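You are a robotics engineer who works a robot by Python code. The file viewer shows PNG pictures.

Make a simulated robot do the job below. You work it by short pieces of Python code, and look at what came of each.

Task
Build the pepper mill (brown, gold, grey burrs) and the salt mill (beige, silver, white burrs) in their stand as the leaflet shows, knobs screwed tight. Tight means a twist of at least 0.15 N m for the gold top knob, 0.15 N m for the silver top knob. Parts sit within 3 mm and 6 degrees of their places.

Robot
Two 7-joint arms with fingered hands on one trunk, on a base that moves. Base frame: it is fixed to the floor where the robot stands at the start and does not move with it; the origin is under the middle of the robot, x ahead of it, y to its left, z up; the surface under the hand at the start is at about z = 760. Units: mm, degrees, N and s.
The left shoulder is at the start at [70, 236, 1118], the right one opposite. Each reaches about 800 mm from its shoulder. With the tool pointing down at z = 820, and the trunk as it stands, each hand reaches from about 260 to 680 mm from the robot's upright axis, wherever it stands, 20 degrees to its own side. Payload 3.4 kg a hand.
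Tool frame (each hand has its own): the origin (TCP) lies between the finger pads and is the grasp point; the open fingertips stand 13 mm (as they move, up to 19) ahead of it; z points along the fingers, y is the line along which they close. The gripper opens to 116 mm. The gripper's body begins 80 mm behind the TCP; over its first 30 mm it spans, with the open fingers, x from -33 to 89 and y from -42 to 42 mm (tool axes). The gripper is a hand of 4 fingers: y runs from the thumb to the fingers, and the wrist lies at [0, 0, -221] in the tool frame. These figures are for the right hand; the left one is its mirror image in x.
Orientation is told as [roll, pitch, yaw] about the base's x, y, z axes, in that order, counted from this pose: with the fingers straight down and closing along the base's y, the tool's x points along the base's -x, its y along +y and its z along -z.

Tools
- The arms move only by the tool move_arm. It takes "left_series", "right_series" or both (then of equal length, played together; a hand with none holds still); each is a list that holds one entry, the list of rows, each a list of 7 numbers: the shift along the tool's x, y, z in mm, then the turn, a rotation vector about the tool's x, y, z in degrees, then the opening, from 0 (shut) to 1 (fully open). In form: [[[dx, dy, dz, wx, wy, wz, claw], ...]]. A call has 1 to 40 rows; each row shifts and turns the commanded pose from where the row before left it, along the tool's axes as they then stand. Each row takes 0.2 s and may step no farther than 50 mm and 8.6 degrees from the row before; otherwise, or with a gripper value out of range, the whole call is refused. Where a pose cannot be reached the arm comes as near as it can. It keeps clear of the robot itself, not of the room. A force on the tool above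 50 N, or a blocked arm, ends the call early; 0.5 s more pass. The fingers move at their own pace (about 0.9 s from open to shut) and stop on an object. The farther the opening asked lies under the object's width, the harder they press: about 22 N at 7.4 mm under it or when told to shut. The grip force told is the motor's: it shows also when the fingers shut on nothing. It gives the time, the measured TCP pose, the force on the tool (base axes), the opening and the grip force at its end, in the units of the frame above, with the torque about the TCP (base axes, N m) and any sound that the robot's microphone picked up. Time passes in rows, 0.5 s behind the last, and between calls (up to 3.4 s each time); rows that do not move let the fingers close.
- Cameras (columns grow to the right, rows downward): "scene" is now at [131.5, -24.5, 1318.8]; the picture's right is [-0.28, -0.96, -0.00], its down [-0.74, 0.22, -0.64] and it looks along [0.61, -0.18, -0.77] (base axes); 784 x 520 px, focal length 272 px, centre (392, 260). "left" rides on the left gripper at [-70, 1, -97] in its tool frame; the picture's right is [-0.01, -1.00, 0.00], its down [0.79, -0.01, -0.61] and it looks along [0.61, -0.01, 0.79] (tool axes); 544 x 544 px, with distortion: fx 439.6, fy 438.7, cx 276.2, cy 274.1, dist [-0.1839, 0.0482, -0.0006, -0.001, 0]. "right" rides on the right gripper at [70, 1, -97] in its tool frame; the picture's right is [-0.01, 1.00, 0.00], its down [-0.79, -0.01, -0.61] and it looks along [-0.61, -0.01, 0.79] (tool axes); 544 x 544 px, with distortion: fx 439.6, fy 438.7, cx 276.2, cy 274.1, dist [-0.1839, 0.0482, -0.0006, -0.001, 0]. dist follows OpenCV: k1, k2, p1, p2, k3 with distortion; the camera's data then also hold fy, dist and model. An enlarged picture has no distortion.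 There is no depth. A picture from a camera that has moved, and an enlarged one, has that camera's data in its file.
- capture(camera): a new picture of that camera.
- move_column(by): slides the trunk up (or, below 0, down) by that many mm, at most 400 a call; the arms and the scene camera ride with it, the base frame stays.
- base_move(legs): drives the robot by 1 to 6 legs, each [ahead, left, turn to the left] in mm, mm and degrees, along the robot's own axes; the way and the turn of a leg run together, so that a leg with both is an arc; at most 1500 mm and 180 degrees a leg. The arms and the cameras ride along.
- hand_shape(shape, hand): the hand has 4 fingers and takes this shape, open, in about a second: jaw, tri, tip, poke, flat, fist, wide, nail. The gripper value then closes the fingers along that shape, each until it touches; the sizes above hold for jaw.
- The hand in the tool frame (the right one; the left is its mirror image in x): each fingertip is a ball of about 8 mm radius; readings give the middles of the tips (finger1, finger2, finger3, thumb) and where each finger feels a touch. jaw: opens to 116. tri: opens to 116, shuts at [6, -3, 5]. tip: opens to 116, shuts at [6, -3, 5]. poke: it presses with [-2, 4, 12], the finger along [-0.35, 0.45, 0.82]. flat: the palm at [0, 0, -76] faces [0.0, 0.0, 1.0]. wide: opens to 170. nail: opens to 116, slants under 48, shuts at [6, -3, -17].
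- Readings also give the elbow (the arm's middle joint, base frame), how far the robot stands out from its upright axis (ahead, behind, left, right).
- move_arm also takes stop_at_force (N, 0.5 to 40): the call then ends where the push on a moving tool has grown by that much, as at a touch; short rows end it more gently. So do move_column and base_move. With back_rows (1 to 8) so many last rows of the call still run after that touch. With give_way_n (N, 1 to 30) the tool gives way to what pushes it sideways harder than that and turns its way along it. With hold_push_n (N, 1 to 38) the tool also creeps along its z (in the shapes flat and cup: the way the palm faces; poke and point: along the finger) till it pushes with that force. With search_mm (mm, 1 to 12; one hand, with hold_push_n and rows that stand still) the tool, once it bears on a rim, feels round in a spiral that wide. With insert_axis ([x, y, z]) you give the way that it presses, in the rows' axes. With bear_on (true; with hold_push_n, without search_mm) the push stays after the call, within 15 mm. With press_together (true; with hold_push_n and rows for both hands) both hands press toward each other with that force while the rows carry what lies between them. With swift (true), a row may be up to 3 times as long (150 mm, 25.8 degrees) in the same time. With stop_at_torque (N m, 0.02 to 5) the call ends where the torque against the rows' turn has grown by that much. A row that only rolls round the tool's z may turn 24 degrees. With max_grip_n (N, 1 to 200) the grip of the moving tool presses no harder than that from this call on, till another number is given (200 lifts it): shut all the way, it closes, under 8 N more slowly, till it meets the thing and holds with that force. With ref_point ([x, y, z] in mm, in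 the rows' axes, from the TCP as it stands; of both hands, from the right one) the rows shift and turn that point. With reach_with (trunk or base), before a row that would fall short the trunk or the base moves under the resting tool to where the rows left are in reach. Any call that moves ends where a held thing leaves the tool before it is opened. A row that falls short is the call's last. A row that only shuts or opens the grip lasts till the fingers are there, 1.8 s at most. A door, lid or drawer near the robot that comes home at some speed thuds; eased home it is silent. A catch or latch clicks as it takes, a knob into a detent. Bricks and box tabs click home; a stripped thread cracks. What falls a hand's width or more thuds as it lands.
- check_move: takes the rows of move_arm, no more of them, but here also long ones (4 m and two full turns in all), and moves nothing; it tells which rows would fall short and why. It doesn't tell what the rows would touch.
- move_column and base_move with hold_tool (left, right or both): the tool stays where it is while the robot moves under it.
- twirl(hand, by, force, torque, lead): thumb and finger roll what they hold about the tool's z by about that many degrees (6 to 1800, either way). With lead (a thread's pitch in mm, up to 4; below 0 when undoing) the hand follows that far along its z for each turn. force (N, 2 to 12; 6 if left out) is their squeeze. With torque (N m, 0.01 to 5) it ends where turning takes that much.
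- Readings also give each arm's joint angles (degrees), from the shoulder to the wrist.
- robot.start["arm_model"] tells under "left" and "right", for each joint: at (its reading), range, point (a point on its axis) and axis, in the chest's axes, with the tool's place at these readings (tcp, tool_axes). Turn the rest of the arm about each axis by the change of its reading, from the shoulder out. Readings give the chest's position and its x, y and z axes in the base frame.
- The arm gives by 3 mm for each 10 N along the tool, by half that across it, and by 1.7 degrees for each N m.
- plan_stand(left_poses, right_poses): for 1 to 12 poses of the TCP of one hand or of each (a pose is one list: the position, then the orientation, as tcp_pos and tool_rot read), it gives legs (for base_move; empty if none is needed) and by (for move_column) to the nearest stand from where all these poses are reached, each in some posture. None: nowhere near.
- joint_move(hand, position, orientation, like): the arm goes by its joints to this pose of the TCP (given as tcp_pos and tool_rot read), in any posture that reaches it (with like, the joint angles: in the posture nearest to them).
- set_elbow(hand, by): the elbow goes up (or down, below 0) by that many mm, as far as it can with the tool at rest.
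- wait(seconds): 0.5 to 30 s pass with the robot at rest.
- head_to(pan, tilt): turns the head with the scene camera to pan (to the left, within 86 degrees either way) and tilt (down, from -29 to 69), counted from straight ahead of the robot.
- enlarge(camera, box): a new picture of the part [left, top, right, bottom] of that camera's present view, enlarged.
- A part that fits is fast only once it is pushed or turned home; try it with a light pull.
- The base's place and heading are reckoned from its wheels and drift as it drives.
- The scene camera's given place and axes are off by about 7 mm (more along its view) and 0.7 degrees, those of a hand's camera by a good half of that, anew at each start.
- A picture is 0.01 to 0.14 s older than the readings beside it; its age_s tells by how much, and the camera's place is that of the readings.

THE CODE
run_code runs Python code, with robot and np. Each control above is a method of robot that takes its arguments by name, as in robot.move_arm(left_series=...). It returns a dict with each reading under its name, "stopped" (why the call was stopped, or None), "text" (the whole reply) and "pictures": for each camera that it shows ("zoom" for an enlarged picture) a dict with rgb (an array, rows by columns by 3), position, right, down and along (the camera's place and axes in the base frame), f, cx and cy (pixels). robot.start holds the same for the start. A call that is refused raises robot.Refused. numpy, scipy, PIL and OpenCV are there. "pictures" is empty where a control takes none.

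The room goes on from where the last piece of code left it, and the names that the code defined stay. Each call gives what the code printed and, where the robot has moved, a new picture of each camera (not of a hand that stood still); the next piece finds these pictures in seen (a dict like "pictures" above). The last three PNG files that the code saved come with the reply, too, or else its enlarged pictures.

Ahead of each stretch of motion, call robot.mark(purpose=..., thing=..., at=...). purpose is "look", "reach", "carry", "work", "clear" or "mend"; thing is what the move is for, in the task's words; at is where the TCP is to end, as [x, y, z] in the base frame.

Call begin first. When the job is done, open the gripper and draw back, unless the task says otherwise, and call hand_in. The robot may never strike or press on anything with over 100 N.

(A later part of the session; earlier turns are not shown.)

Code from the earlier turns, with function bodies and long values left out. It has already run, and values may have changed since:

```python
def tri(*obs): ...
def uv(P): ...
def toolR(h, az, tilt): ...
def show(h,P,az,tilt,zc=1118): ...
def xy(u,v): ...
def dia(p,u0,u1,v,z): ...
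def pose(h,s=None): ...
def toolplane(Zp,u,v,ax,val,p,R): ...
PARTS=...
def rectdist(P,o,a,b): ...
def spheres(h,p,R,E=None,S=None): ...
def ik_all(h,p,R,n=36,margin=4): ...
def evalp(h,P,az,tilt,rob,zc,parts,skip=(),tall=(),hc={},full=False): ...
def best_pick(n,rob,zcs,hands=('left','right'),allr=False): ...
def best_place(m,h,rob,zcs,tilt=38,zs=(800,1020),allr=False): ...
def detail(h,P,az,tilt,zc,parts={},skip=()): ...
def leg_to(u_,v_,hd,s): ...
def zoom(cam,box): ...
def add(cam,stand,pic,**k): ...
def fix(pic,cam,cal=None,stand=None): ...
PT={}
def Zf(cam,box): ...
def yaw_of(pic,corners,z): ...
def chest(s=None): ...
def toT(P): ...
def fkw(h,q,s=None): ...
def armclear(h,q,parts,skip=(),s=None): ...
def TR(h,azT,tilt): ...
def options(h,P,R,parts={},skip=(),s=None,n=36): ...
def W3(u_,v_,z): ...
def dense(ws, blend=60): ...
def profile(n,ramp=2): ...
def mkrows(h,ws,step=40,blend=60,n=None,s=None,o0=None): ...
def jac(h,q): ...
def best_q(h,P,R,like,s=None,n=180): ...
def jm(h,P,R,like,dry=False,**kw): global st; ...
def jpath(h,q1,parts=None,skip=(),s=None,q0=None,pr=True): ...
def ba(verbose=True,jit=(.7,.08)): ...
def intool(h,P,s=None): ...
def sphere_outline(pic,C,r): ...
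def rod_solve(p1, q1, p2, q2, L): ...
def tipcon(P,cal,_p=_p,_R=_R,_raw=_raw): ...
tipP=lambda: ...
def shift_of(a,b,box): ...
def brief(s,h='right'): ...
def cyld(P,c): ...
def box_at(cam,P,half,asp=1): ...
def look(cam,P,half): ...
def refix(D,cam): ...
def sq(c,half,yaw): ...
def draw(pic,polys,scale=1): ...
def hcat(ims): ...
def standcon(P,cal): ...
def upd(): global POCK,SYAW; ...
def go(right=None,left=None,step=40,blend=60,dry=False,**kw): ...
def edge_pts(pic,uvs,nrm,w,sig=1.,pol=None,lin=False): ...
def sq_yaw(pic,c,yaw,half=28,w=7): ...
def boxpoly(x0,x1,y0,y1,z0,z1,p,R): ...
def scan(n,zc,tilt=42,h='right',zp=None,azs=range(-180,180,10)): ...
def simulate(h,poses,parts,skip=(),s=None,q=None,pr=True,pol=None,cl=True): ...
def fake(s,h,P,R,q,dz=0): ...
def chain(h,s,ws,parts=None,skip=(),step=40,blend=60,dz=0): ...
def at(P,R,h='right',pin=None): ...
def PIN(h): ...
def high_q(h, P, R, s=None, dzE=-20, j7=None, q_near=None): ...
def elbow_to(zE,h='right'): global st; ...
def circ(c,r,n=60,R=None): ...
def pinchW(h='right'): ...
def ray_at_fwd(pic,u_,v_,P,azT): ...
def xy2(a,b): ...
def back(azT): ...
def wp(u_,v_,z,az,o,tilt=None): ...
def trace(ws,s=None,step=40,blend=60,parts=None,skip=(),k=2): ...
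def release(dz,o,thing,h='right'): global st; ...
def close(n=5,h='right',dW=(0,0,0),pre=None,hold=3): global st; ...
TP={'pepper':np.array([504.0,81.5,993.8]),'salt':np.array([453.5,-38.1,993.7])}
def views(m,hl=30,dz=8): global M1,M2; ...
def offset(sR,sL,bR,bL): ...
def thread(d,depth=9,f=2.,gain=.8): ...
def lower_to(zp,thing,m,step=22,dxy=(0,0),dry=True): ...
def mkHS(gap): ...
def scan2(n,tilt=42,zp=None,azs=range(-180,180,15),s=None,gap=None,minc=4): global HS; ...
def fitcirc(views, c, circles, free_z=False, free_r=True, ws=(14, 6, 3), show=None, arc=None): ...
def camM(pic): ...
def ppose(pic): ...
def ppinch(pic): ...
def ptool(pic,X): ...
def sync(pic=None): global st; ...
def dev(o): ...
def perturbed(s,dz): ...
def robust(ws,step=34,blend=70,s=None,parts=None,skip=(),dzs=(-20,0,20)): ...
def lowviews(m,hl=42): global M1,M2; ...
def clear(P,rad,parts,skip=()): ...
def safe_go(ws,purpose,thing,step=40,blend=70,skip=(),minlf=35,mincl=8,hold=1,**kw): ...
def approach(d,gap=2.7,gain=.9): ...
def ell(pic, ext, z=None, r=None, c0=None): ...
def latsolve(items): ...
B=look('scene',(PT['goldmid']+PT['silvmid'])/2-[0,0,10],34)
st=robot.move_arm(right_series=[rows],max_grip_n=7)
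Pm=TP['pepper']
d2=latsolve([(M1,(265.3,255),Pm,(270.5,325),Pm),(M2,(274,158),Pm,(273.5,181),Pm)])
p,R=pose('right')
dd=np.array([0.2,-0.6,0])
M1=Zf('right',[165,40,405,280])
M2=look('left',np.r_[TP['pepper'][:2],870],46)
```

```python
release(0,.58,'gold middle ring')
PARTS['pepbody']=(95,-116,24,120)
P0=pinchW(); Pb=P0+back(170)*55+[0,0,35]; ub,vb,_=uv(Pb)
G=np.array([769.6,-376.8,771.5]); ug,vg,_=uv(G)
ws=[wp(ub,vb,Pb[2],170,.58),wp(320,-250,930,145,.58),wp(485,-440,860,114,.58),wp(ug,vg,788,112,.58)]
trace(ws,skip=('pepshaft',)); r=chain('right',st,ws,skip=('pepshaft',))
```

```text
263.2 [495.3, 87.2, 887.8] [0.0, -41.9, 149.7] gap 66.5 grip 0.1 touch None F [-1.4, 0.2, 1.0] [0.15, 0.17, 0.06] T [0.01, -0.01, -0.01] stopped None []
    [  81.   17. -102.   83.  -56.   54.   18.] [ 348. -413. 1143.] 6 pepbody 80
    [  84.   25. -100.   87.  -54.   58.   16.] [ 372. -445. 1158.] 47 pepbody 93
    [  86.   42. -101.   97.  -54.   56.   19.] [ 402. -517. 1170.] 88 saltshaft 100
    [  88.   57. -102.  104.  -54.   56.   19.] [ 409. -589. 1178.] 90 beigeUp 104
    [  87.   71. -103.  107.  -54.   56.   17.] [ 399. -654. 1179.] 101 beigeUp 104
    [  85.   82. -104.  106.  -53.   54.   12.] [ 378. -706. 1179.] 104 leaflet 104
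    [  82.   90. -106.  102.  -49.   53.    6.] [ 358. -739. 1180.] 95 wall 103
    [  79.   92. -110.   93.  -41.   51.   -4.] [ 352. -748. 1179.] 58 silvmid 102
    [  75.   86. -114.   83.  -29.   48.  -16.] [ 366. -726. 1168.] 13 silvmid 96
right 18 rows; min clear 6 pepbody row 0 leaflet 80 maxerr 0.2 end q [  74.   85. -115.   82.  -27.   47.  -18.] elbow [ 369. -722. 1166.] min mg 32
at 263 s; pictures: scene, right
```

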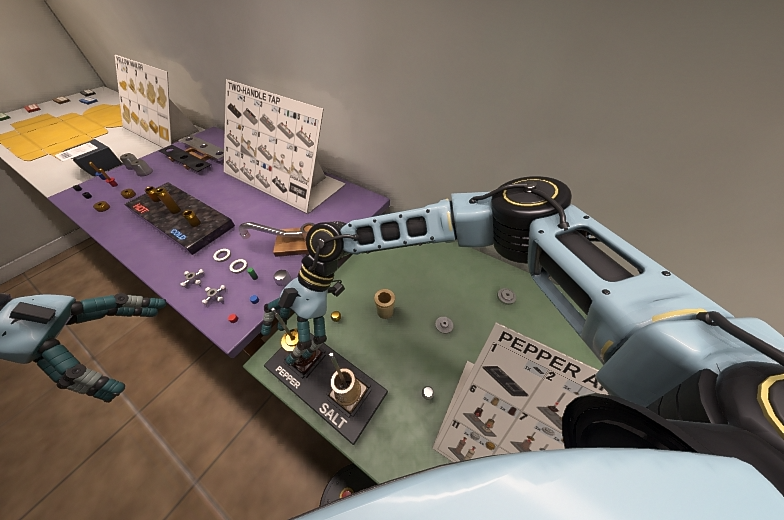

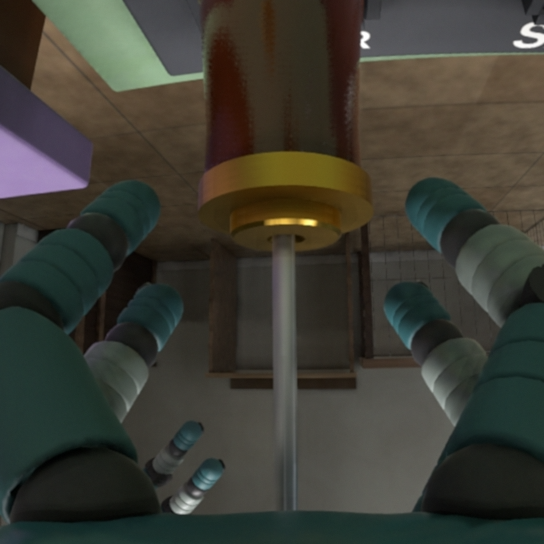

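```python
safe_go(ws,'reach','silver middle ring',skip=('pepshaft',),mincl=5); brief(st)
Z=Zf('right',[130,30,430,330]); sync(Z); print(pinchW(), uv(pinchW()))
```

```text
right 18 rows; min clear 6 pepbody row 0 leaflet 80 maxerr 0.2 end q [  74.   85. -115.   82.  -27.   47.  -18.] elbow [ 369. -722. 1166.] min mg 32
right tcp [ 768.3 -365.   803.4] err [-0.55  0.13 -0.91] [0.2  0.08 0.07] gap 67.0 grip 0.0 F [0.3, -1.1, 0.4] 
   q [67.5, 84.7, -108.8, 81.9, -27.6, 46.7, -17.9] elbow [550.9, -586.1, 1165.6] tips [[18.8, 42.8, 5.0], [-19.0, 40.9, 4.2], [-18.7, -40.6, 4.6], [18.9, -41.6, 4.7]]
stopped None ["right joints allow a turn about the tool's z of: [190.0, -150.0]"] chest [207.9, -194.7, 1195.0]
268.2 [768.3, -365.0, 803.4] [0.1, -42.2, 91.7] gap 67.0 grip 0.0 touch None F [0.3, -1.1, 0.4] None T [-0.01, -0.02, 0.0] stopped None []
[ 767.61 -377.83  787.56] [ 501.64 -455.06  787.56]
at 268 s; pictures: scene, right, 539_zoom.png
```

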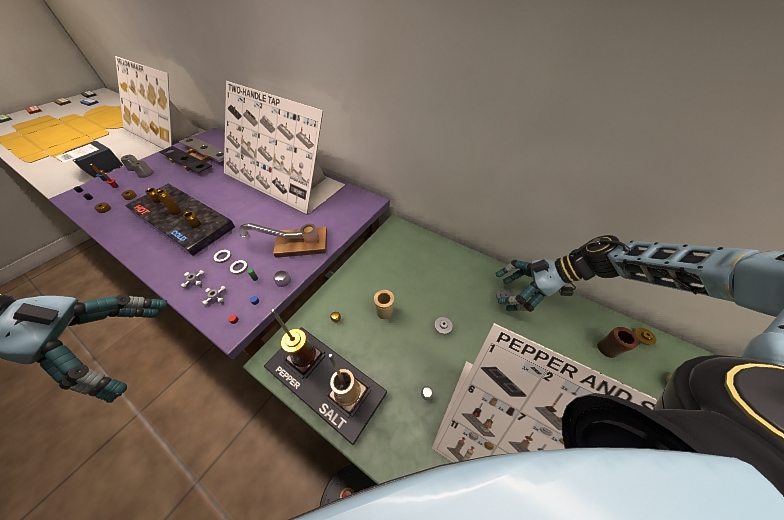

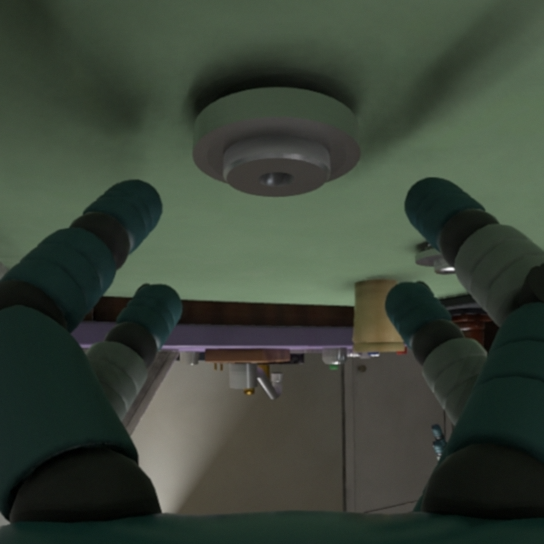

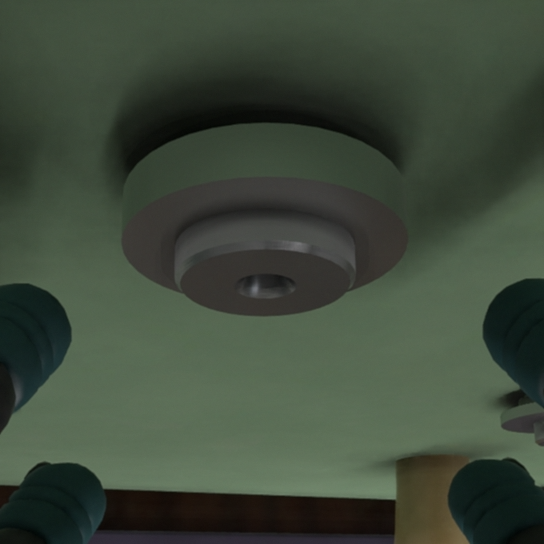

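```python
X,res=tri((Z,266,286),(B,552,279)); print(X,res)
c,_=ell(Z,(121,409,176,None),r=23.3,c0=np.r_[G[:2],774])
C=np.r_[(X[:2]+c[:2])/2,771.6]; R=TR('right',112,42); print(C)
robot.mark(purpose='reach',thing='silver middle ring',at=list(map(float,at(C,R))))
go(right=[(at(C+[0,0,4],R),R,.54),(at(C,R),R,.5)],step=6,blend=2,stop_at_force=2.5); brief(st)
Z=Zf('right',[130,60,430,360]); sync(Z); print(pinchW()-C)
```

```text
[ 769.44 -376.78  779.3 ] [0.5, 0.5]
centre [ 769.2 -377.3  773.3] uv [ 502.9 -454.   773.3] r 23.3 res [0. 0. 0.]
[ 769.29 -377.03  771.6 ]
right tcp [ 769.6 -363.5  786.7] err [ 1.05  1.86 -1.21] [-0.2  -0.01  0.1 ] gap 58.5 grip 0.1 F [0.5, 0.5, 0.1] 
   q [65.4, 81.9, -109.1, 79.0, -25.0, 45.9, -20.5] elbow [558.5, -576.2, 1158.9] tips [[19.5, 36.9, 4.6], [-19.4, 37.2, 3.7], [-19.4, -37.2, 5.1], [18.8, -37.3, 4.9]]
stopped None ["right joints allow a turn about the tool's z of: [200.0, -150.0]"] chest [207.9, -194.8, 1195.0]
269.6 [769.6, -363.5, 786.7] [0.0, -41.8, 91.8] gap 58.5 grip 0.1 touch None F [0.5, 0.5, 0.1] None T [0.0, -0.01, 0.03] stopped None []
[ 0.27  1.16 -0.5 ]
at 270 s; pictures: scene, right, 542_zoom.png
```

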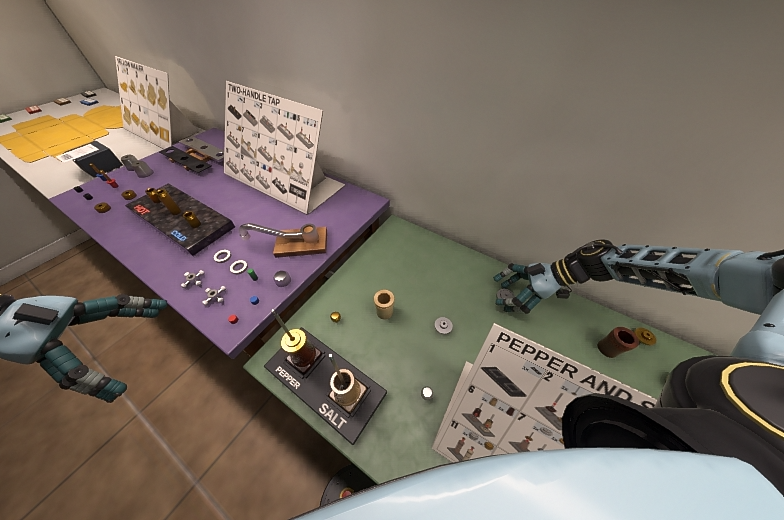

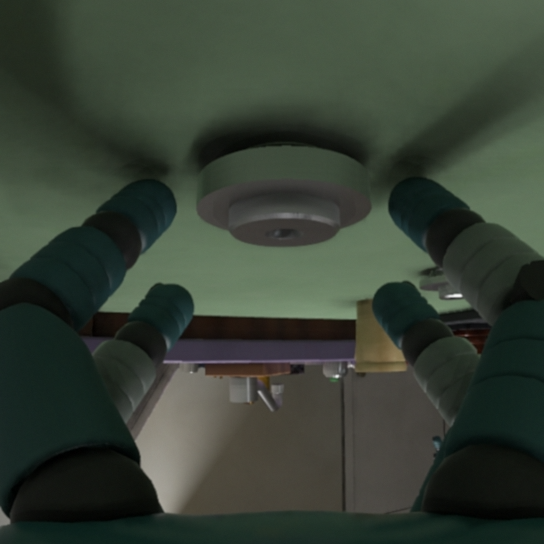

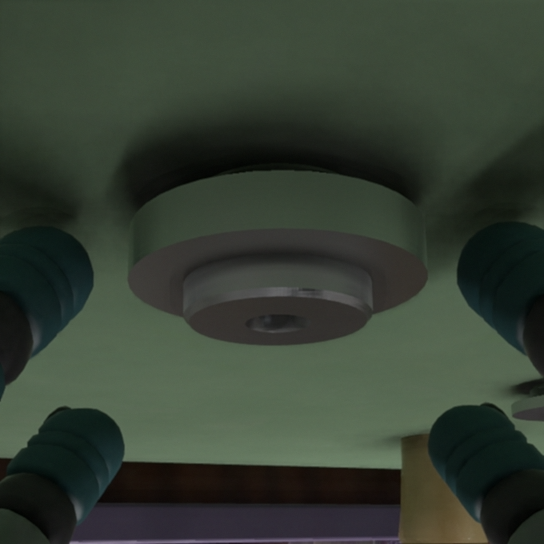

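```python
c,_=ell(Z,(127,428,228,None),r=23.3,c0=np.r_[G[:2],774])
X,res=tri((Z,277,322),(B,552,279)); print(X,res)
off=(c[:2]+X[:2])/2-pinchW()[:2]; print('off',off,'rim top above pinch',c[2]-pinchW()[2])
if np.linalg.norm(off)<3:
    close(6,dW=(off[0]*.7,off[1]*.7,0),hold=7)
    Z=Zf('right',[130,60,430,360])
```

```text
centre [ 769.4 -376.   772.7] uv [ 502.7 -452.7  772.7] r 23.3 res [-0. -0.  0.]
[ 769.81 -376.89  778.91] [0.4, 0.4]
off [ 0.03 -0.58] rim top above pinch 1.6138969018491025
272.5 [769.9, -363.4, 786.4] [0.0, -41.7, 91.8] gap 27.8 grip 6.0 touch [[18.4, 24.2, 3.9], None, None, [18.4, -23.1, 6.1]] F [0.2, 0.5, -0.5] [0.0, 0.11, 0.01] T [-0.02, 0.03, 0.01] stopped None []
[[18.4, 29.5, 4.7], [-19.7, 5.9, 3.2], [-19.1, -6.3, 4.3], [19.7, -28.4, 4.4]]
at 272 s; pictures: scene, right, 545_zoom.png
```

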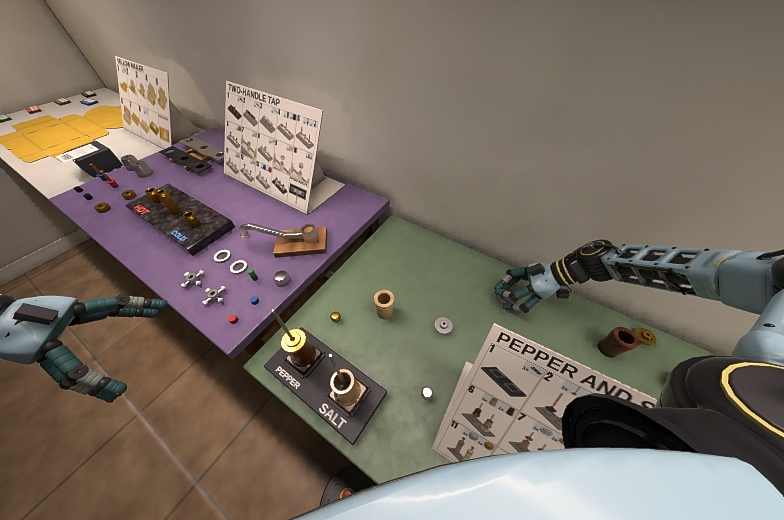

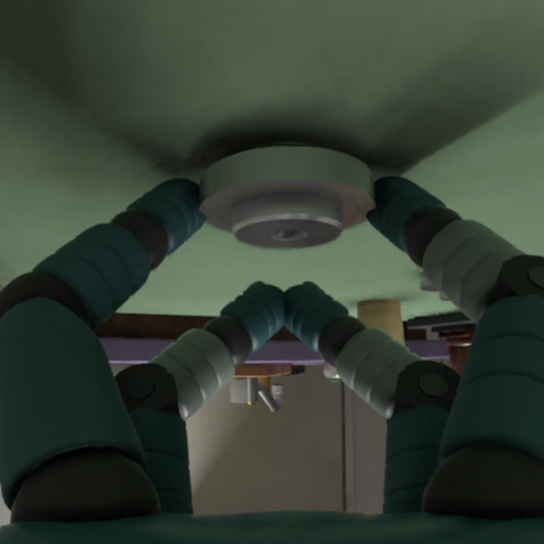

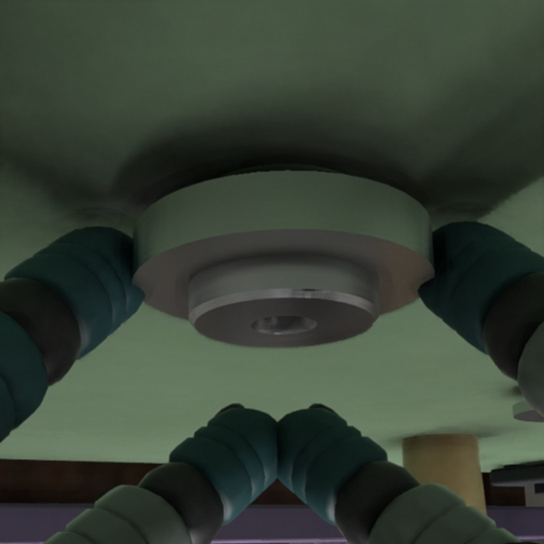

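```python
PARTS.pop('silvmid',None)
P0=pinchW(); u0,v0,_=uv(P0); ut,vt,_=uv(TP['salt'])
p,R=pose('right')
ws=[(p+[0,0,14],R,0),wp(u0-20,v0+20,870,116,0,42),wp(350,-310,975,150,0,42),wp(180,-245,1022,182,0,42),wp(ut,vt,1015,188,0,42)]
trace(ws,step=32,blend=70)
safe_go(ws,'carry','silver middle ring',step=32,blend=70); brief(st)
M1=Zf('right',[165,40,405,280]); sync(M1); M2=look('left',TP['salt']+[0,0,12],36); print(pinchW(),TP['salt'])
```

```text
[  66.   83. -109.   80.  -26.   46.  -19.] [ 372. -715. 1162.] 56 wall 95
    [  73.   89. -107.   89.  -37.   50.   -8.] [ 361. -737. 1178.] 62 wall 104
    [  77.   92. -102.   97.  -45.   56.    1.] [ 354. -747. 1186.] 73 wall 108
    [ 81.  89. -99. 103. -50.  61.   6.] [ 363. -735. 1186.] 93 wall 109
    [ 84.  83. -96. 106. -52.  67.   9.] [ 378. -709. 1186.] 101 leaflet 101
    [ 87.  75. -94. 108. -52.  71.  12.] [ 393. -676. 1188.] 83 leaflet 83
    [ 89.  67. -92. 110. -51.  73.  14.] [ 404. -635. 1191.] 83 leaflet 83
    [ 90.  56. -91. 110. -50.  75.  15.] [ 410. -586. 1195.] 96 leaflet 96
    [ 91.  45. -91. 110. -49.  75.  17.] [ 406. -534. 1199.] 70 saltshaft 117
    [ 91.  38. -91. 113. -51.  71.  21.] [ 397. -498. 1200.] 37 saltshaft 117
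    [ 91.  34. -91. 114. -51.  69.  23.] [ 392. -483. 1200.] 32 saltshaft 117
right 21 rows; min clear 32 saltshaft row 20 leaflet 81 maxerr 0.1 end q [ 91.  34. -91. 114. -51.  69.  23.] elbow [ 392. -483. 1200.] min mg 30
right tcp [ 443.5  -36.2 1030.2] err [ 0.81  1.   -1.11] [-0.03 -0.5  -0.37] gap 26.7 grip 6.6 F [0.2, 0.1, -0.8] 
   q [89.7, 34.5, -89.7, 114.7, -53.3, 69.7, 24.8] elbow [657.8, -368.8, 1194.8] tips [[18.4, 29.5, 4.7], [-19.7, 5.9, 3.2], [-19.1, -6.3, 4.3], [19.1, -28.3, 4.5]]
stopped None ["right joints allow a turn about the tool's z of: [200.0, -210.0]"] chest [207.4, -195.5, 1197.4]
277.8 [443.5, -36.2, 1030.2] [-0.1, -41.5, 167.4] gap 26.7 grip 6.6 touch [[19.5, 23.6, 3.6], None, None, [18.1, -23.1, 5.3]] F [0.2, 0.1, -0.8] None T [-0.01, -0.02, 0.04] stopped None []
[ 453.02  -40.59 1014.96] [454.2 -39.3 993.3]
at 278 s; pictures: scene, right, 549_zoom.png, 551_zoom.png
```

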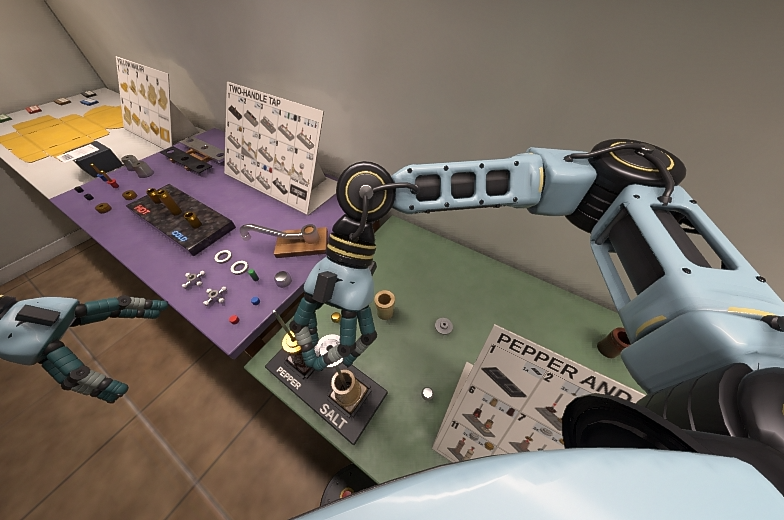

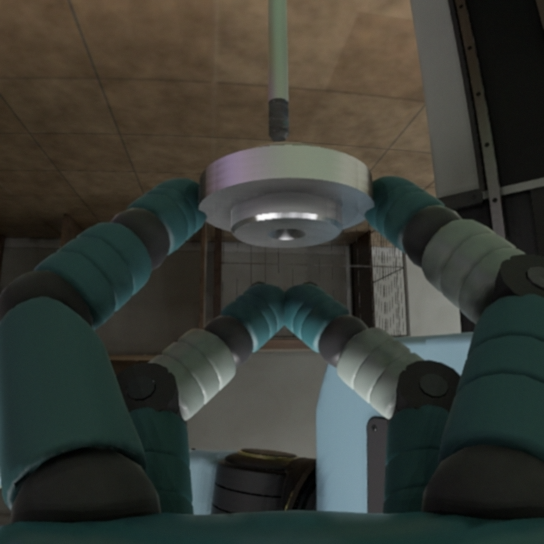

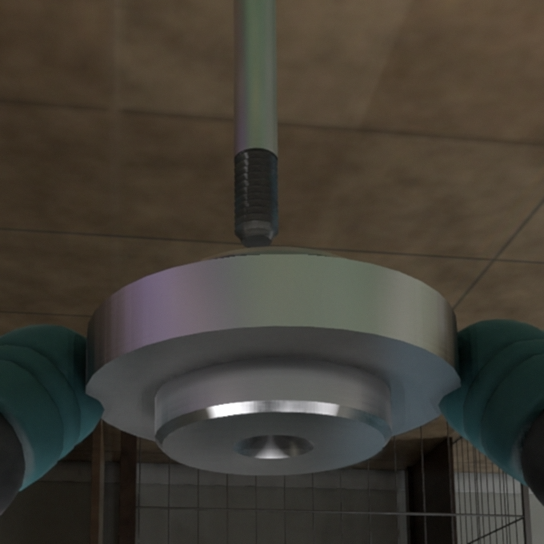

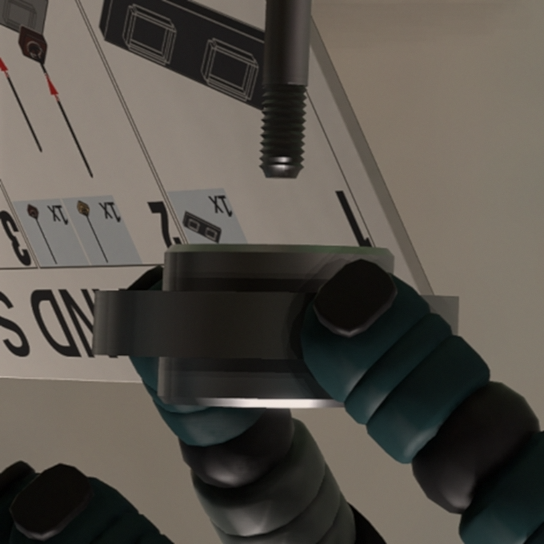

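```python
Pm=TP['salt']
d2=latsolve([(M1,(257,240),Pm,(272.5,316),Pm),(M2,(281,178),Pm,(279,246),Pm)]); print(d2)
approach(np.r_[d2,-8.6])
M1=Zf('right',[165,40,405,280]); sync(M1); M2=look('left',TP['salt']+[0,0,12],36); print(pinchW())
```

```text
n [-0.22 -0.97] e -1.9
n [0.98 0.19] e -0.14
[-0.55  2.08]
right tcp [ 441.3  -35.7 1024.4] err [ 0.33  0.79 -0.91] [ 0.12 -0.27  0.05] gap 26.7 grip 6.1 F [-0.1, -0.3, -0.7] 
   q [89.1, 34.1, -90.2, 114.3, -54.1, 69.1, 24.5] elbow [654.8, -366.5, 1194.5] tips [[18.4, 29.5, 4.7], [-19.7, 5.9, 3.2], [-19.1, -6.3, 4.3], [19.1, -28.3, 4.5]]
stopped None ["right joints allow a turn about the tool's z of: [200.0, -210.0]"] chest [207.5, -195.5, 1197.4]
[ 451.59  -37.6  1007.56]
at 279 s; pictures: scene, right, 554_zoom.png, 556_zoom.png
```

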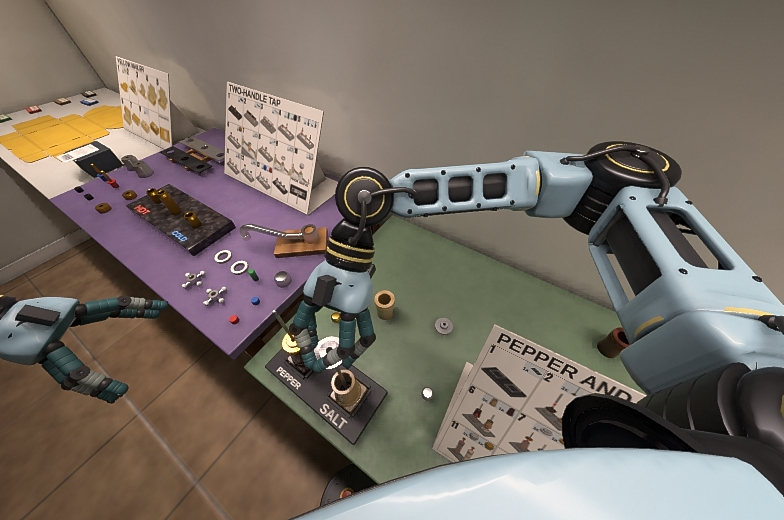

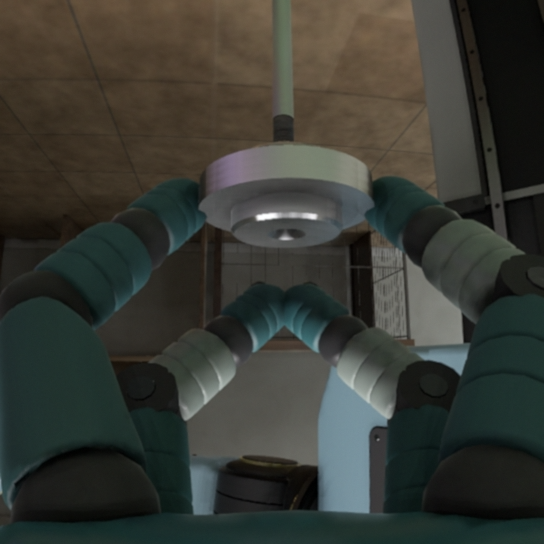

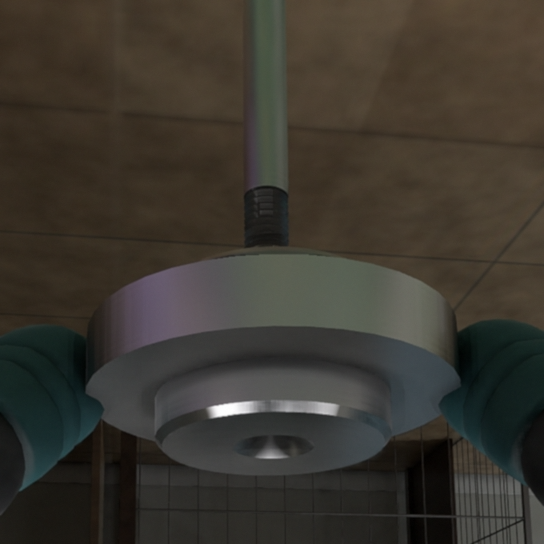

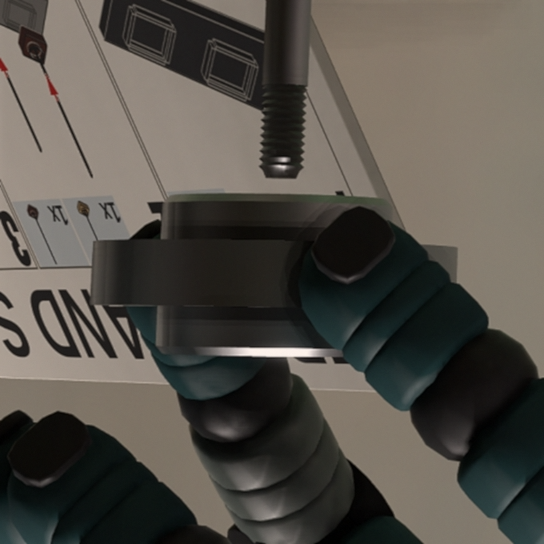

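```python
d2=latsolve([(M1,(267,245),Pm,(272.5,316),Pm),(M2,(281,178),Pm,(277,196),Pm)]); print(d2)
thread(np.r_[d2,-2.3],depth=22,f=1.8)
M1=Zf('right',[165,40,405,280]); sync(M1); print(pinchW())
```

```text
n [-0.2  -0.98] e -0.59
n [0.98 0.19] e 0.41
[0.31 0.54]
right tcp [442.1 -35.4 999.4] err [ 1.86 -0.45 -0.09] [ 0.15 -0.11 -0.06] gap 26.7 grip 5.9 F [-0.2, -0.3, -0.2] 
   q [86.7, 34.0, -92.2, 113.9, -56.6, 67.5, 22.8] elbow [655.7, -364.1, 1185.0] tips [[18.4, 29.5, 4.7], [-19.7, 5.9, 3.2], [-19.1, -6.3, 4.3], [19.1, -28.3, 4.5]]
stopped None ["right joints allow a turn about the tool's z of: [200.0, -200.0]"] chest [207.4, -195.5, 1197.4]
281.2 [442.1, -35.4, 999.4] [-0.1, -41.5, 167.4] gap 26.7 grip 5.9 touch [[18.8, 24.0, 3.9], None, None, [18.8, -22.1, 5.0]] F [-0.2, -0.3, -0.2] None T [-0.04, -0.02, 0.0] stopped None []
[453.45 -37.39 983.04]
at 281 s; pictures: scene, right, 559_zoom.png
```

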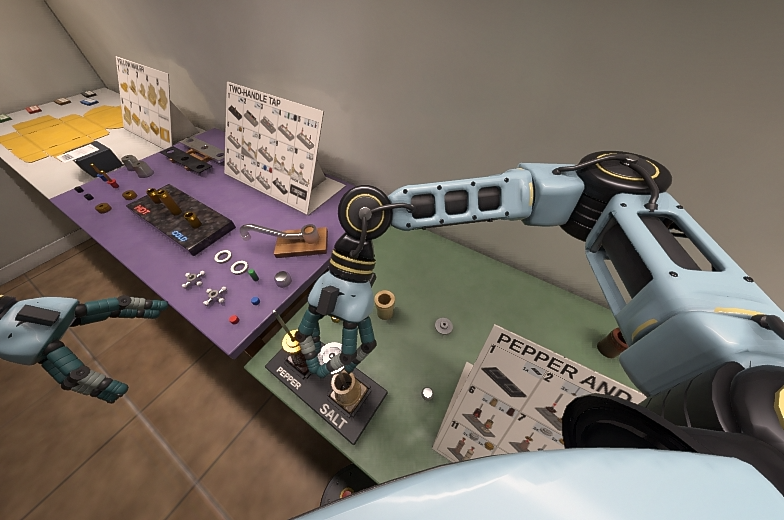

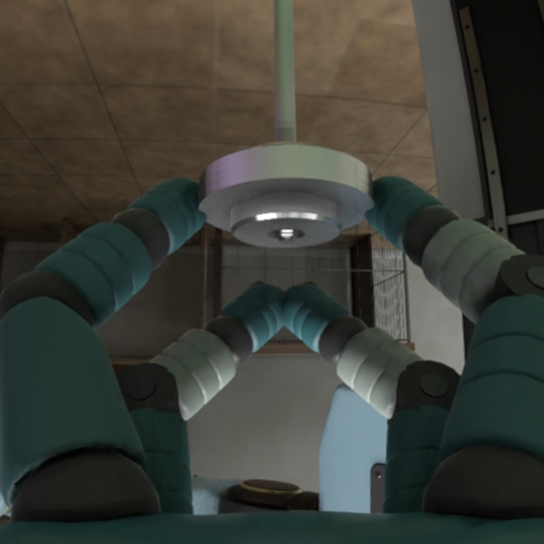

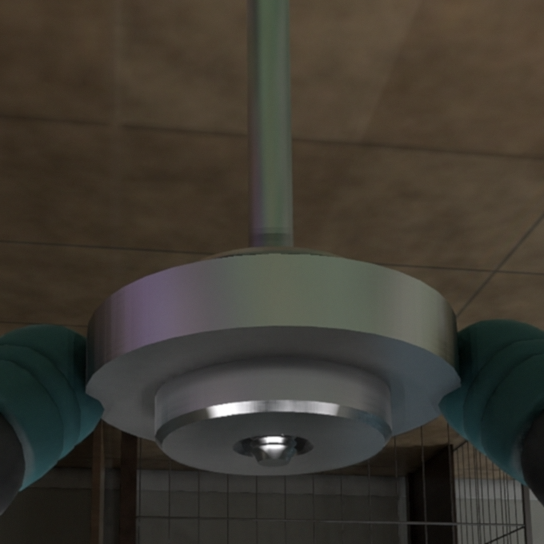

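```python
lower_to(883.5,'silver middle ring','salt',dxy=(-0.3,-0.5))
M1=Zf('right',[165,40,405,280]); sync(M1); print(pinchW())
p,R=pose('right'); dz=872.2-pinchW()[2]
go(right=[(p+[0,0,-2],R,0),(p+[0,0,dz],R,0)],step=4,blend=0.5,stop_at_force=2.0); brief(st)
M1=Zf('right',[165,40,405,280]); sync(M1); M2=look('left',np.r_[TP['salt'][:2],870],40); print(pinchW())
```

```text
right 8 rows; min clear 14 saltbody row 7 leaflet 70 maxerr 0.2 end q [  77.   31. -100.  107.  -65.   61.   15.] elbow [ 382. -477. 1138.] min mg 31
right tcp [441.7 -34.6 901.8] err [0.12 1.04 2.05] [ 0.21 -0.23  0.03] gap 26.7 grip 6.3 F [-0.7, 0.1, -0.8] 
   q [77.8, 31.6, -100.5, 108.3, -64.7, 60.3, 15.3] elbow [649.5, -356.6, 1137.0] tips [[18.4, 29.5, 4.7], [-19.7, 5.9, 3.2], [-19.1, -6.3, 4.3], [19.1, -28.3, 4.5]]
stopped None ["right joints allow a turn about the tool's z of: [200.0, -190.0]"] chest [207.4, -195.5, 1197.6]
283.3 [441.7, -34.6, 901.8] [-0.1, -41.5, 167.4] gap 26.7 grip 6.3 touch [[19.6, 24.1, 3.8], None, None, [18.3, -23.4, 5.1]] F [-0.7, 0.1, -0.8] None T [-0.01, 0.02, 0.03] stopped None []
[452.67 -37.07 884.67]
right tcp [441.9 -35.2 887.6] err [ 0.78 -0.34 -0.86] [ 0.13 -0.28 -0.05] gap 26.7 grip 6.2 F [0.4, 0.8, -0.4] 
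   q [76.5, 31.3, -101.2, 107.2, -65.5, 59.6, 14.2] elbow [644.3, -357.7, 1133.7] tips [[19.1, 29.1, 4.5], [-19.7, 5.9, 3.2], [-19.1, -6.3, 4.3], [19.1, -28.3, 4.5]]
stopped None ["right joints allow a turn about the tool's z of: [200.0, -190.0]"] chest [207.4, -195.4, 1197.6]
285.0 [441.9, -35.2, 887.6] [-0.1, -41.5, 167.4] gap 26.7 grip 6.2 touch [[19.3, 23.9, 4.9], None, None, [18.0, -22.8, 5.1]] F [0.4, 0.8, -0.4] None T [0.02, 0.0, 0.01] stopped None []
[452.09 -37.47 871.48]
at 285 s; pictures: scene, right, 562_zoom.png, 564_zoom.png, 566_zoom.png
```

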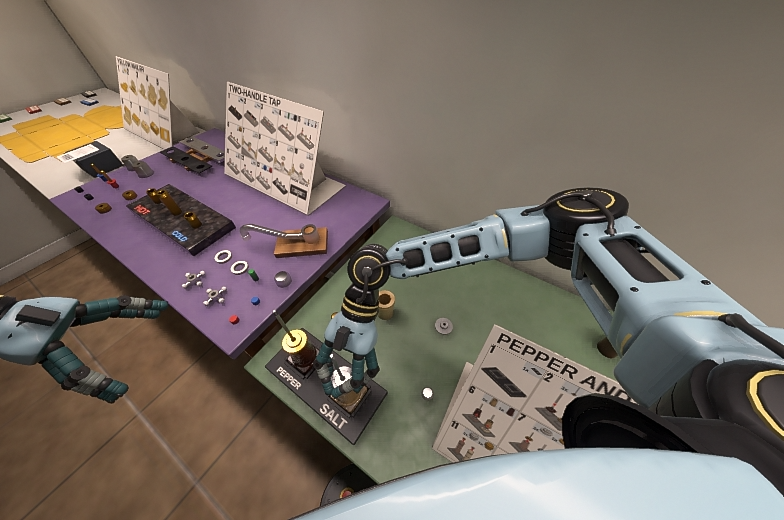

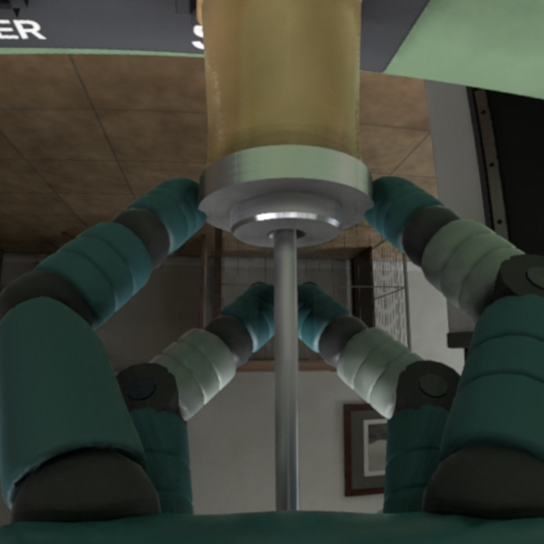

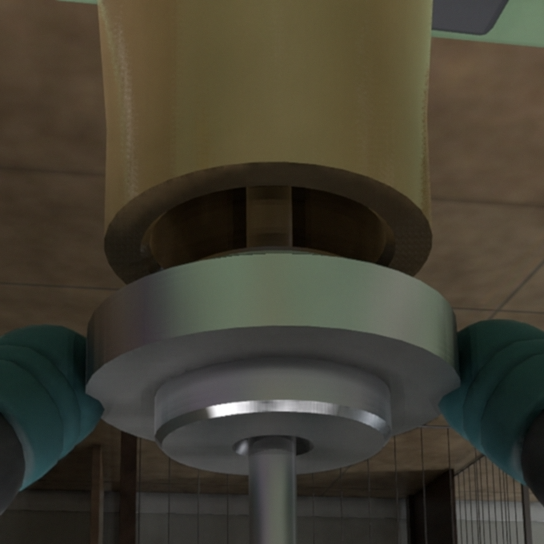

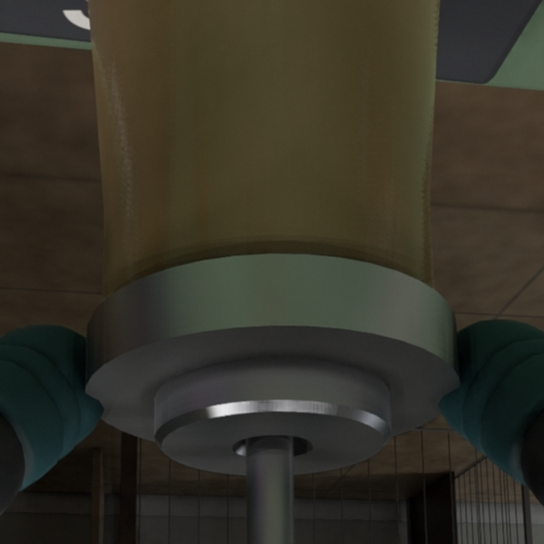

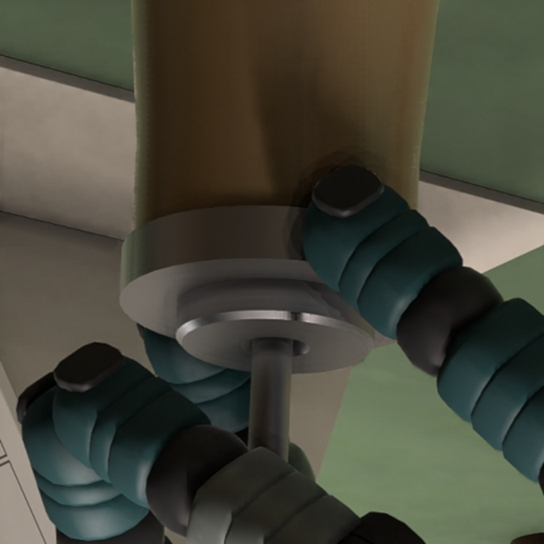

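```python
release(0,.58,'silver middle ring')
PARTS['saltbody']=(89.5,-246,24,120)
scan2('beigeUp',42,52,range(150,220,10),gap=72)
print()
scan2('brownUp',42,52,range(60,330,15),gap=72)
A=look('left',PT['beigeUp']-[0,0,30],50)
```

```text
286.3 [441.5, -35.1, 887.4] [-0.1, -41.5, 167.4] gap 69.3 grip 0.1 touch None F [0.4, -0.3, 0.7] [0.04, 0.03, -0.06] T [0.01, -0.01, -0.01] stopped None []
beigeUp 150 hand 86 silvtop  | [  85   41 -121   84  -37   44   -3] Ez1164 leaf101 mg26
beigeUp 160 hand 82 goldknob  | [  83   37 -119   77  -36   53  -11] Ez1158 leaf97 mg28 | [  89   34 -127   77  153  -51  164] Ez1174 leaf106 mg8
beigeUp 170 hand 78 goldknob  | [  82   32 -117   70  -37   63  -18] Ez1150 leaf93 mg30 | [  86   30 -125   70  151  -61  158] Ez1165 leaf101 mg13
beigeUp 180 hand 75 goldknob  | [  84   25 -123   62  -32   70  -28] Ez1155 leaf94 mg24 | [  80   27 -115   62  140  -72  155] Ez1142 leaf86 mg17
beigeUp 190 hand 75 goldknob  | [  82   20 -120   53  -36   79  -35] Ez1145 leaf85 mg27 | [  82   20 -120   53  144  -79  145] Ez1145 leaf85 mg20
beigeUp 200 hand 72 goldknob  | [  82   13 -126   45  -33   86  -44] Ez1143 leaf82 mg21 | [  79   15 -118   45  140  -87  138] Ez1134 leaf76 mg24
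beigeUp 210 hand 69 goldknob  | [  79    7 -123   35  -39   93  -52] Ez1130 leaf66 mg22 | [  79    7 -123   35  141  -93  128] Ez1130 leaf66 mg22

brownUp 60 hand 41 beigehead  | [-40 116 -65  96  81  60 -72] Ez1265 leaf95 mg26 | [-40 116 -65  96 -99 -60 108] Ez1265 leaf95 mg26
brownUp 75 hand 36 beigehead  | [-34 112 -66  86  62  62 -70] Ez1257 leaf115 mg32 | [ -34  112  -66   86 -118  -62  110] Ez1257 leaf115 mg32
brownUp 90 hand 36 beigehead  | [-31 108 -64  77  44  65 -67] Ez1243 leaf132 mg35 | [ -31  108  -64   77 -136  -65  113] Ez1243 leaf132 mg28
brownUp 105 hand 40 beigehead  | [-33 104 -56  67  28  71 -66] Ez1226 leaf132 mg33 | [ -46  107  -49   67 -145  -73  111] Ez1225 leaf131 mg19
brownUp 120 hand 46 wall  | [-26  98 -49  58   5  77 -63] Ez1203 leaf121 mg38 | [  92  100 -140   58  155  -79  131] Ez1175 leaf99 mg7
brownUp 225 hand 17 wall  | [ 50  84 -86  72 -89  96 -99] Ez1163 leaf96 mg19 | [ 50  84 -86  72  91 -96  81] Ez1163 leaf96 mg19
brownUp 240 hand 45 wall  | [  23   86  -57   81 -100   96 -104] Ez1163 leaf95 mg19 | [ 23  86 -57  81  80 -96  76] Ez1163 leaf95 mg19
brownUp 270 hand 58 goldtop  | [ -16   96  -28  100 -112   84 -112] Ez1204 leaf122 mg31 | [-16  96 -28 100  68 -84  68] Ez1204 leaf122 mg31
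brownUp 285 hand 63 brownhead2  | [ -34  112  -24  108 -112   66 -108] Ez1259 leaf130 mg32 | [-34 112 -24 108  68 -66  72] Ez1259 leaf130 mg32
brownUp 300 hand 60 brownhead2  | [ -34  118  -30  115 -125   58 -106] Ez1278 leaf108 mg29 | [-34 118 -30 115  55 -58  74] Ez1278 leaf108 mg29
brownUp 315 hand 58 brownhead2  | [ -36  123  -36  121 -142   52 -100] Ez1291 leaf85 mg22 | [-36 123 -36 121  38 -52  80] Ez1291 leaf85 mg23
at 286 s; pictures: scene, right, 570_zoom.png
```

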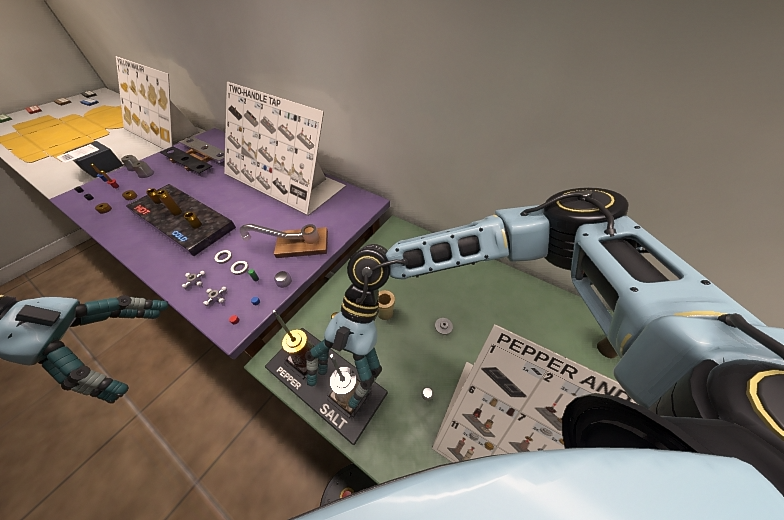

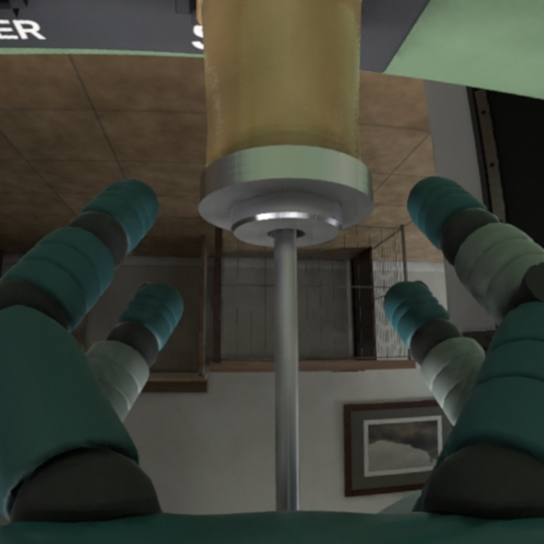

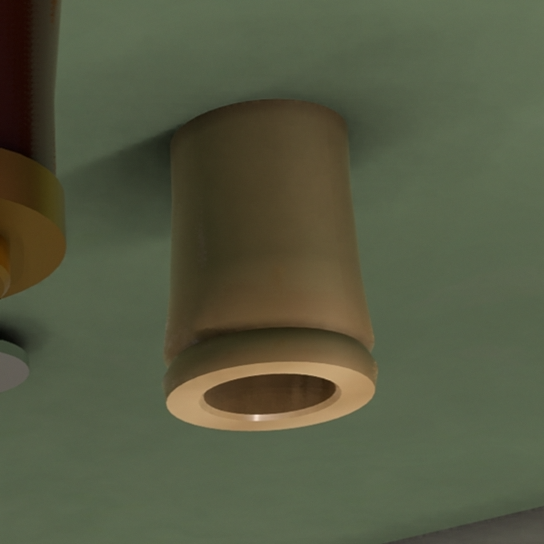

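```python
P0=pinchW(); Pb=P0+back(188)*55+[0,0,30]; ub,vb,_=uv(Pb)
G=PT['beigeUp'].copy(); ug,vg,_=uv(G)
ws=[wp(ub,vb,Pb[2],188,.62),wp(ug-15,vg-3,885,184,.66),wp(ug+4,vg,841,183,.66)]
trace(ws,skip=('saltshaft',))
safe_go(ws,'reach','beige upper body',skip=('saltshaft',),mincl=6); brief(st)
Z=Zf('right',[100,0,444,344]); sync(Z); print(pinchW(), uv(pinchW()))
```

```text
[  77.   32. -100.  106.  -64.   61.   13.] [ 382. -479. 1137.] 10 saltbody 69
    [ 79.  36. -97. 100. -59.  69.   5.] [ 391. -496. 1148.] 44 saltbody 92
    [ 78.  36. -96.  86. -56.  77.  -5.] [ 392. -498. 1147.] 74 beigeUp 91
    [ 76.  33. -95.  69. -54.  82. -16.] [ 384. -483. 1137.] 36 beigeUp 83
    [ 73.  30. -96.  63. -55.  82. -20.] [ 377. -474. 1124.] 14 beigeUp 74
right 9 rows; min clear 10 saltbody row 0 leaflet 69 maxerr 0.3 end q [ 73.  30. -96.  63. -55.  82. -20.] elbow [ 377. -474. 1124.] min mg 33
right tcp [656.7 -64.5 856.3] err [ 0.26  1.58 -1.01] [0.02 0.31 0.27] gap 76.8 grip 0.1 F [-0.3, 0.9, 0.1] 
   q [72.7, 30.6, -94.4, 63.6, -55.8, 82.4, -19.2] elbow [643.4, -354.9, 1121.4] tips [[18.3, 44.8, 5.4], [-19.2, 46.2, 5.1], [-19.6, -45.8, 5.2], [19.0, -45.3, 5.7]]
stopped None ["right joints allow a turn about the tool's z of: [210.0, -150.0]"] chest [207.9, -195.6, 1197.6]
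288.7 [656.7, -64.5, 856.3] [0.1, -42.3, 162.9] gap 76.8 grip 0.1 touch None F [-0.3, 0.9, 0.1] None T [-0.03, 0.04, -0.01] stopped None []
[667.14 -69.6  840.18] [ 300.48 -200.83  840.18]
at 289 s; pictures: scene, right, 574_zoom.png
```

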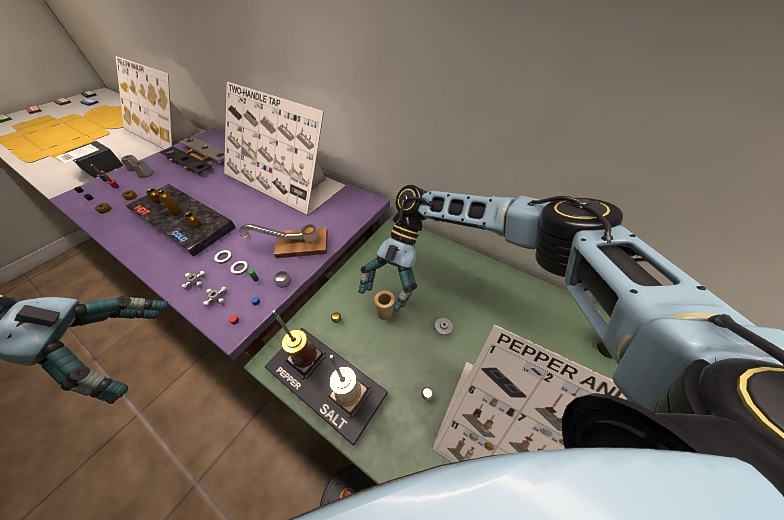

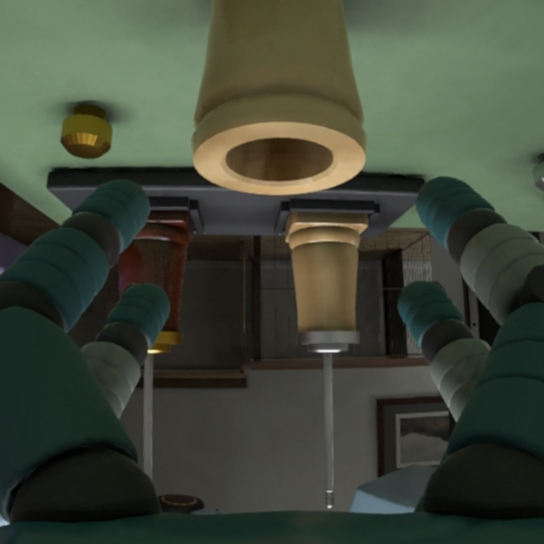

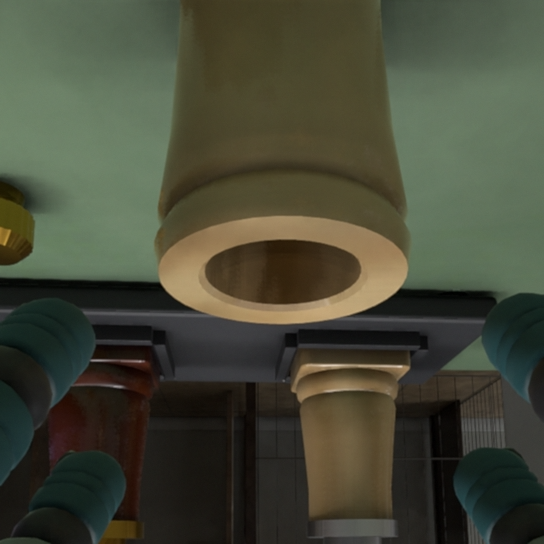

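```python
c,rr=ell(Z,(158,408,215,324),z=826.8,c0=G); c2,_=ell(A,(165,376,361,431),z=826.8,c0=G); print(G)
RUP=rr
C=np.r_[c[:2],811.3]; R=TR('right',183,42)
robot.mark(purpose='reach',thing='beige upper body',at=list(map(float,at(C,R))))
go(right=[(at(C+[0,0,4],R),R,.62),(at(C,R),R,.57)],step=12,blend=4,hold=1)
Z=Zf('right',[100,40,444,384]); sync(Z); print(pinchW()-C)
```

```text
centre [665.4 -68.2 826.8] uv [ 298.3 -200.1  826.8] r 24.03 res [-0.2  0.2  0.3 -0.5]
centre [665.2 -70.  826.8] uv [ 298.8 -201.9  826.8] r 24.78 res [-0.  0.  0. -0.]
[663.97 -67.79 826.8 ]
right tcp [655.6 -63.6 828. ] err [1.51 1.52 0.39] [ 0.18 -0.16 -0.3 ] gap 66.7 grip 0.0 F [0.3, 0.1, 0.1] 
   q [69.9, 28.4, -94.8, 59.9, -56.8, 80.4, -21.6] elbow [640.4, -348.4, 1106.5] tips [[18.6, 40.3, 5.2], [-18.9, 41.8, 5.4], [-19.3, -41.7, 4.5], [19.4, -41.3, 4.5]]
stopped None ["right joints allow a turn about the tool's z of: [210.0, -150.0]"] chest [207.9, -195.6, 1197.6]
[0.29 1.3  1.88]
at 290 s; pictures: scene, right, 577_zoom.png
```

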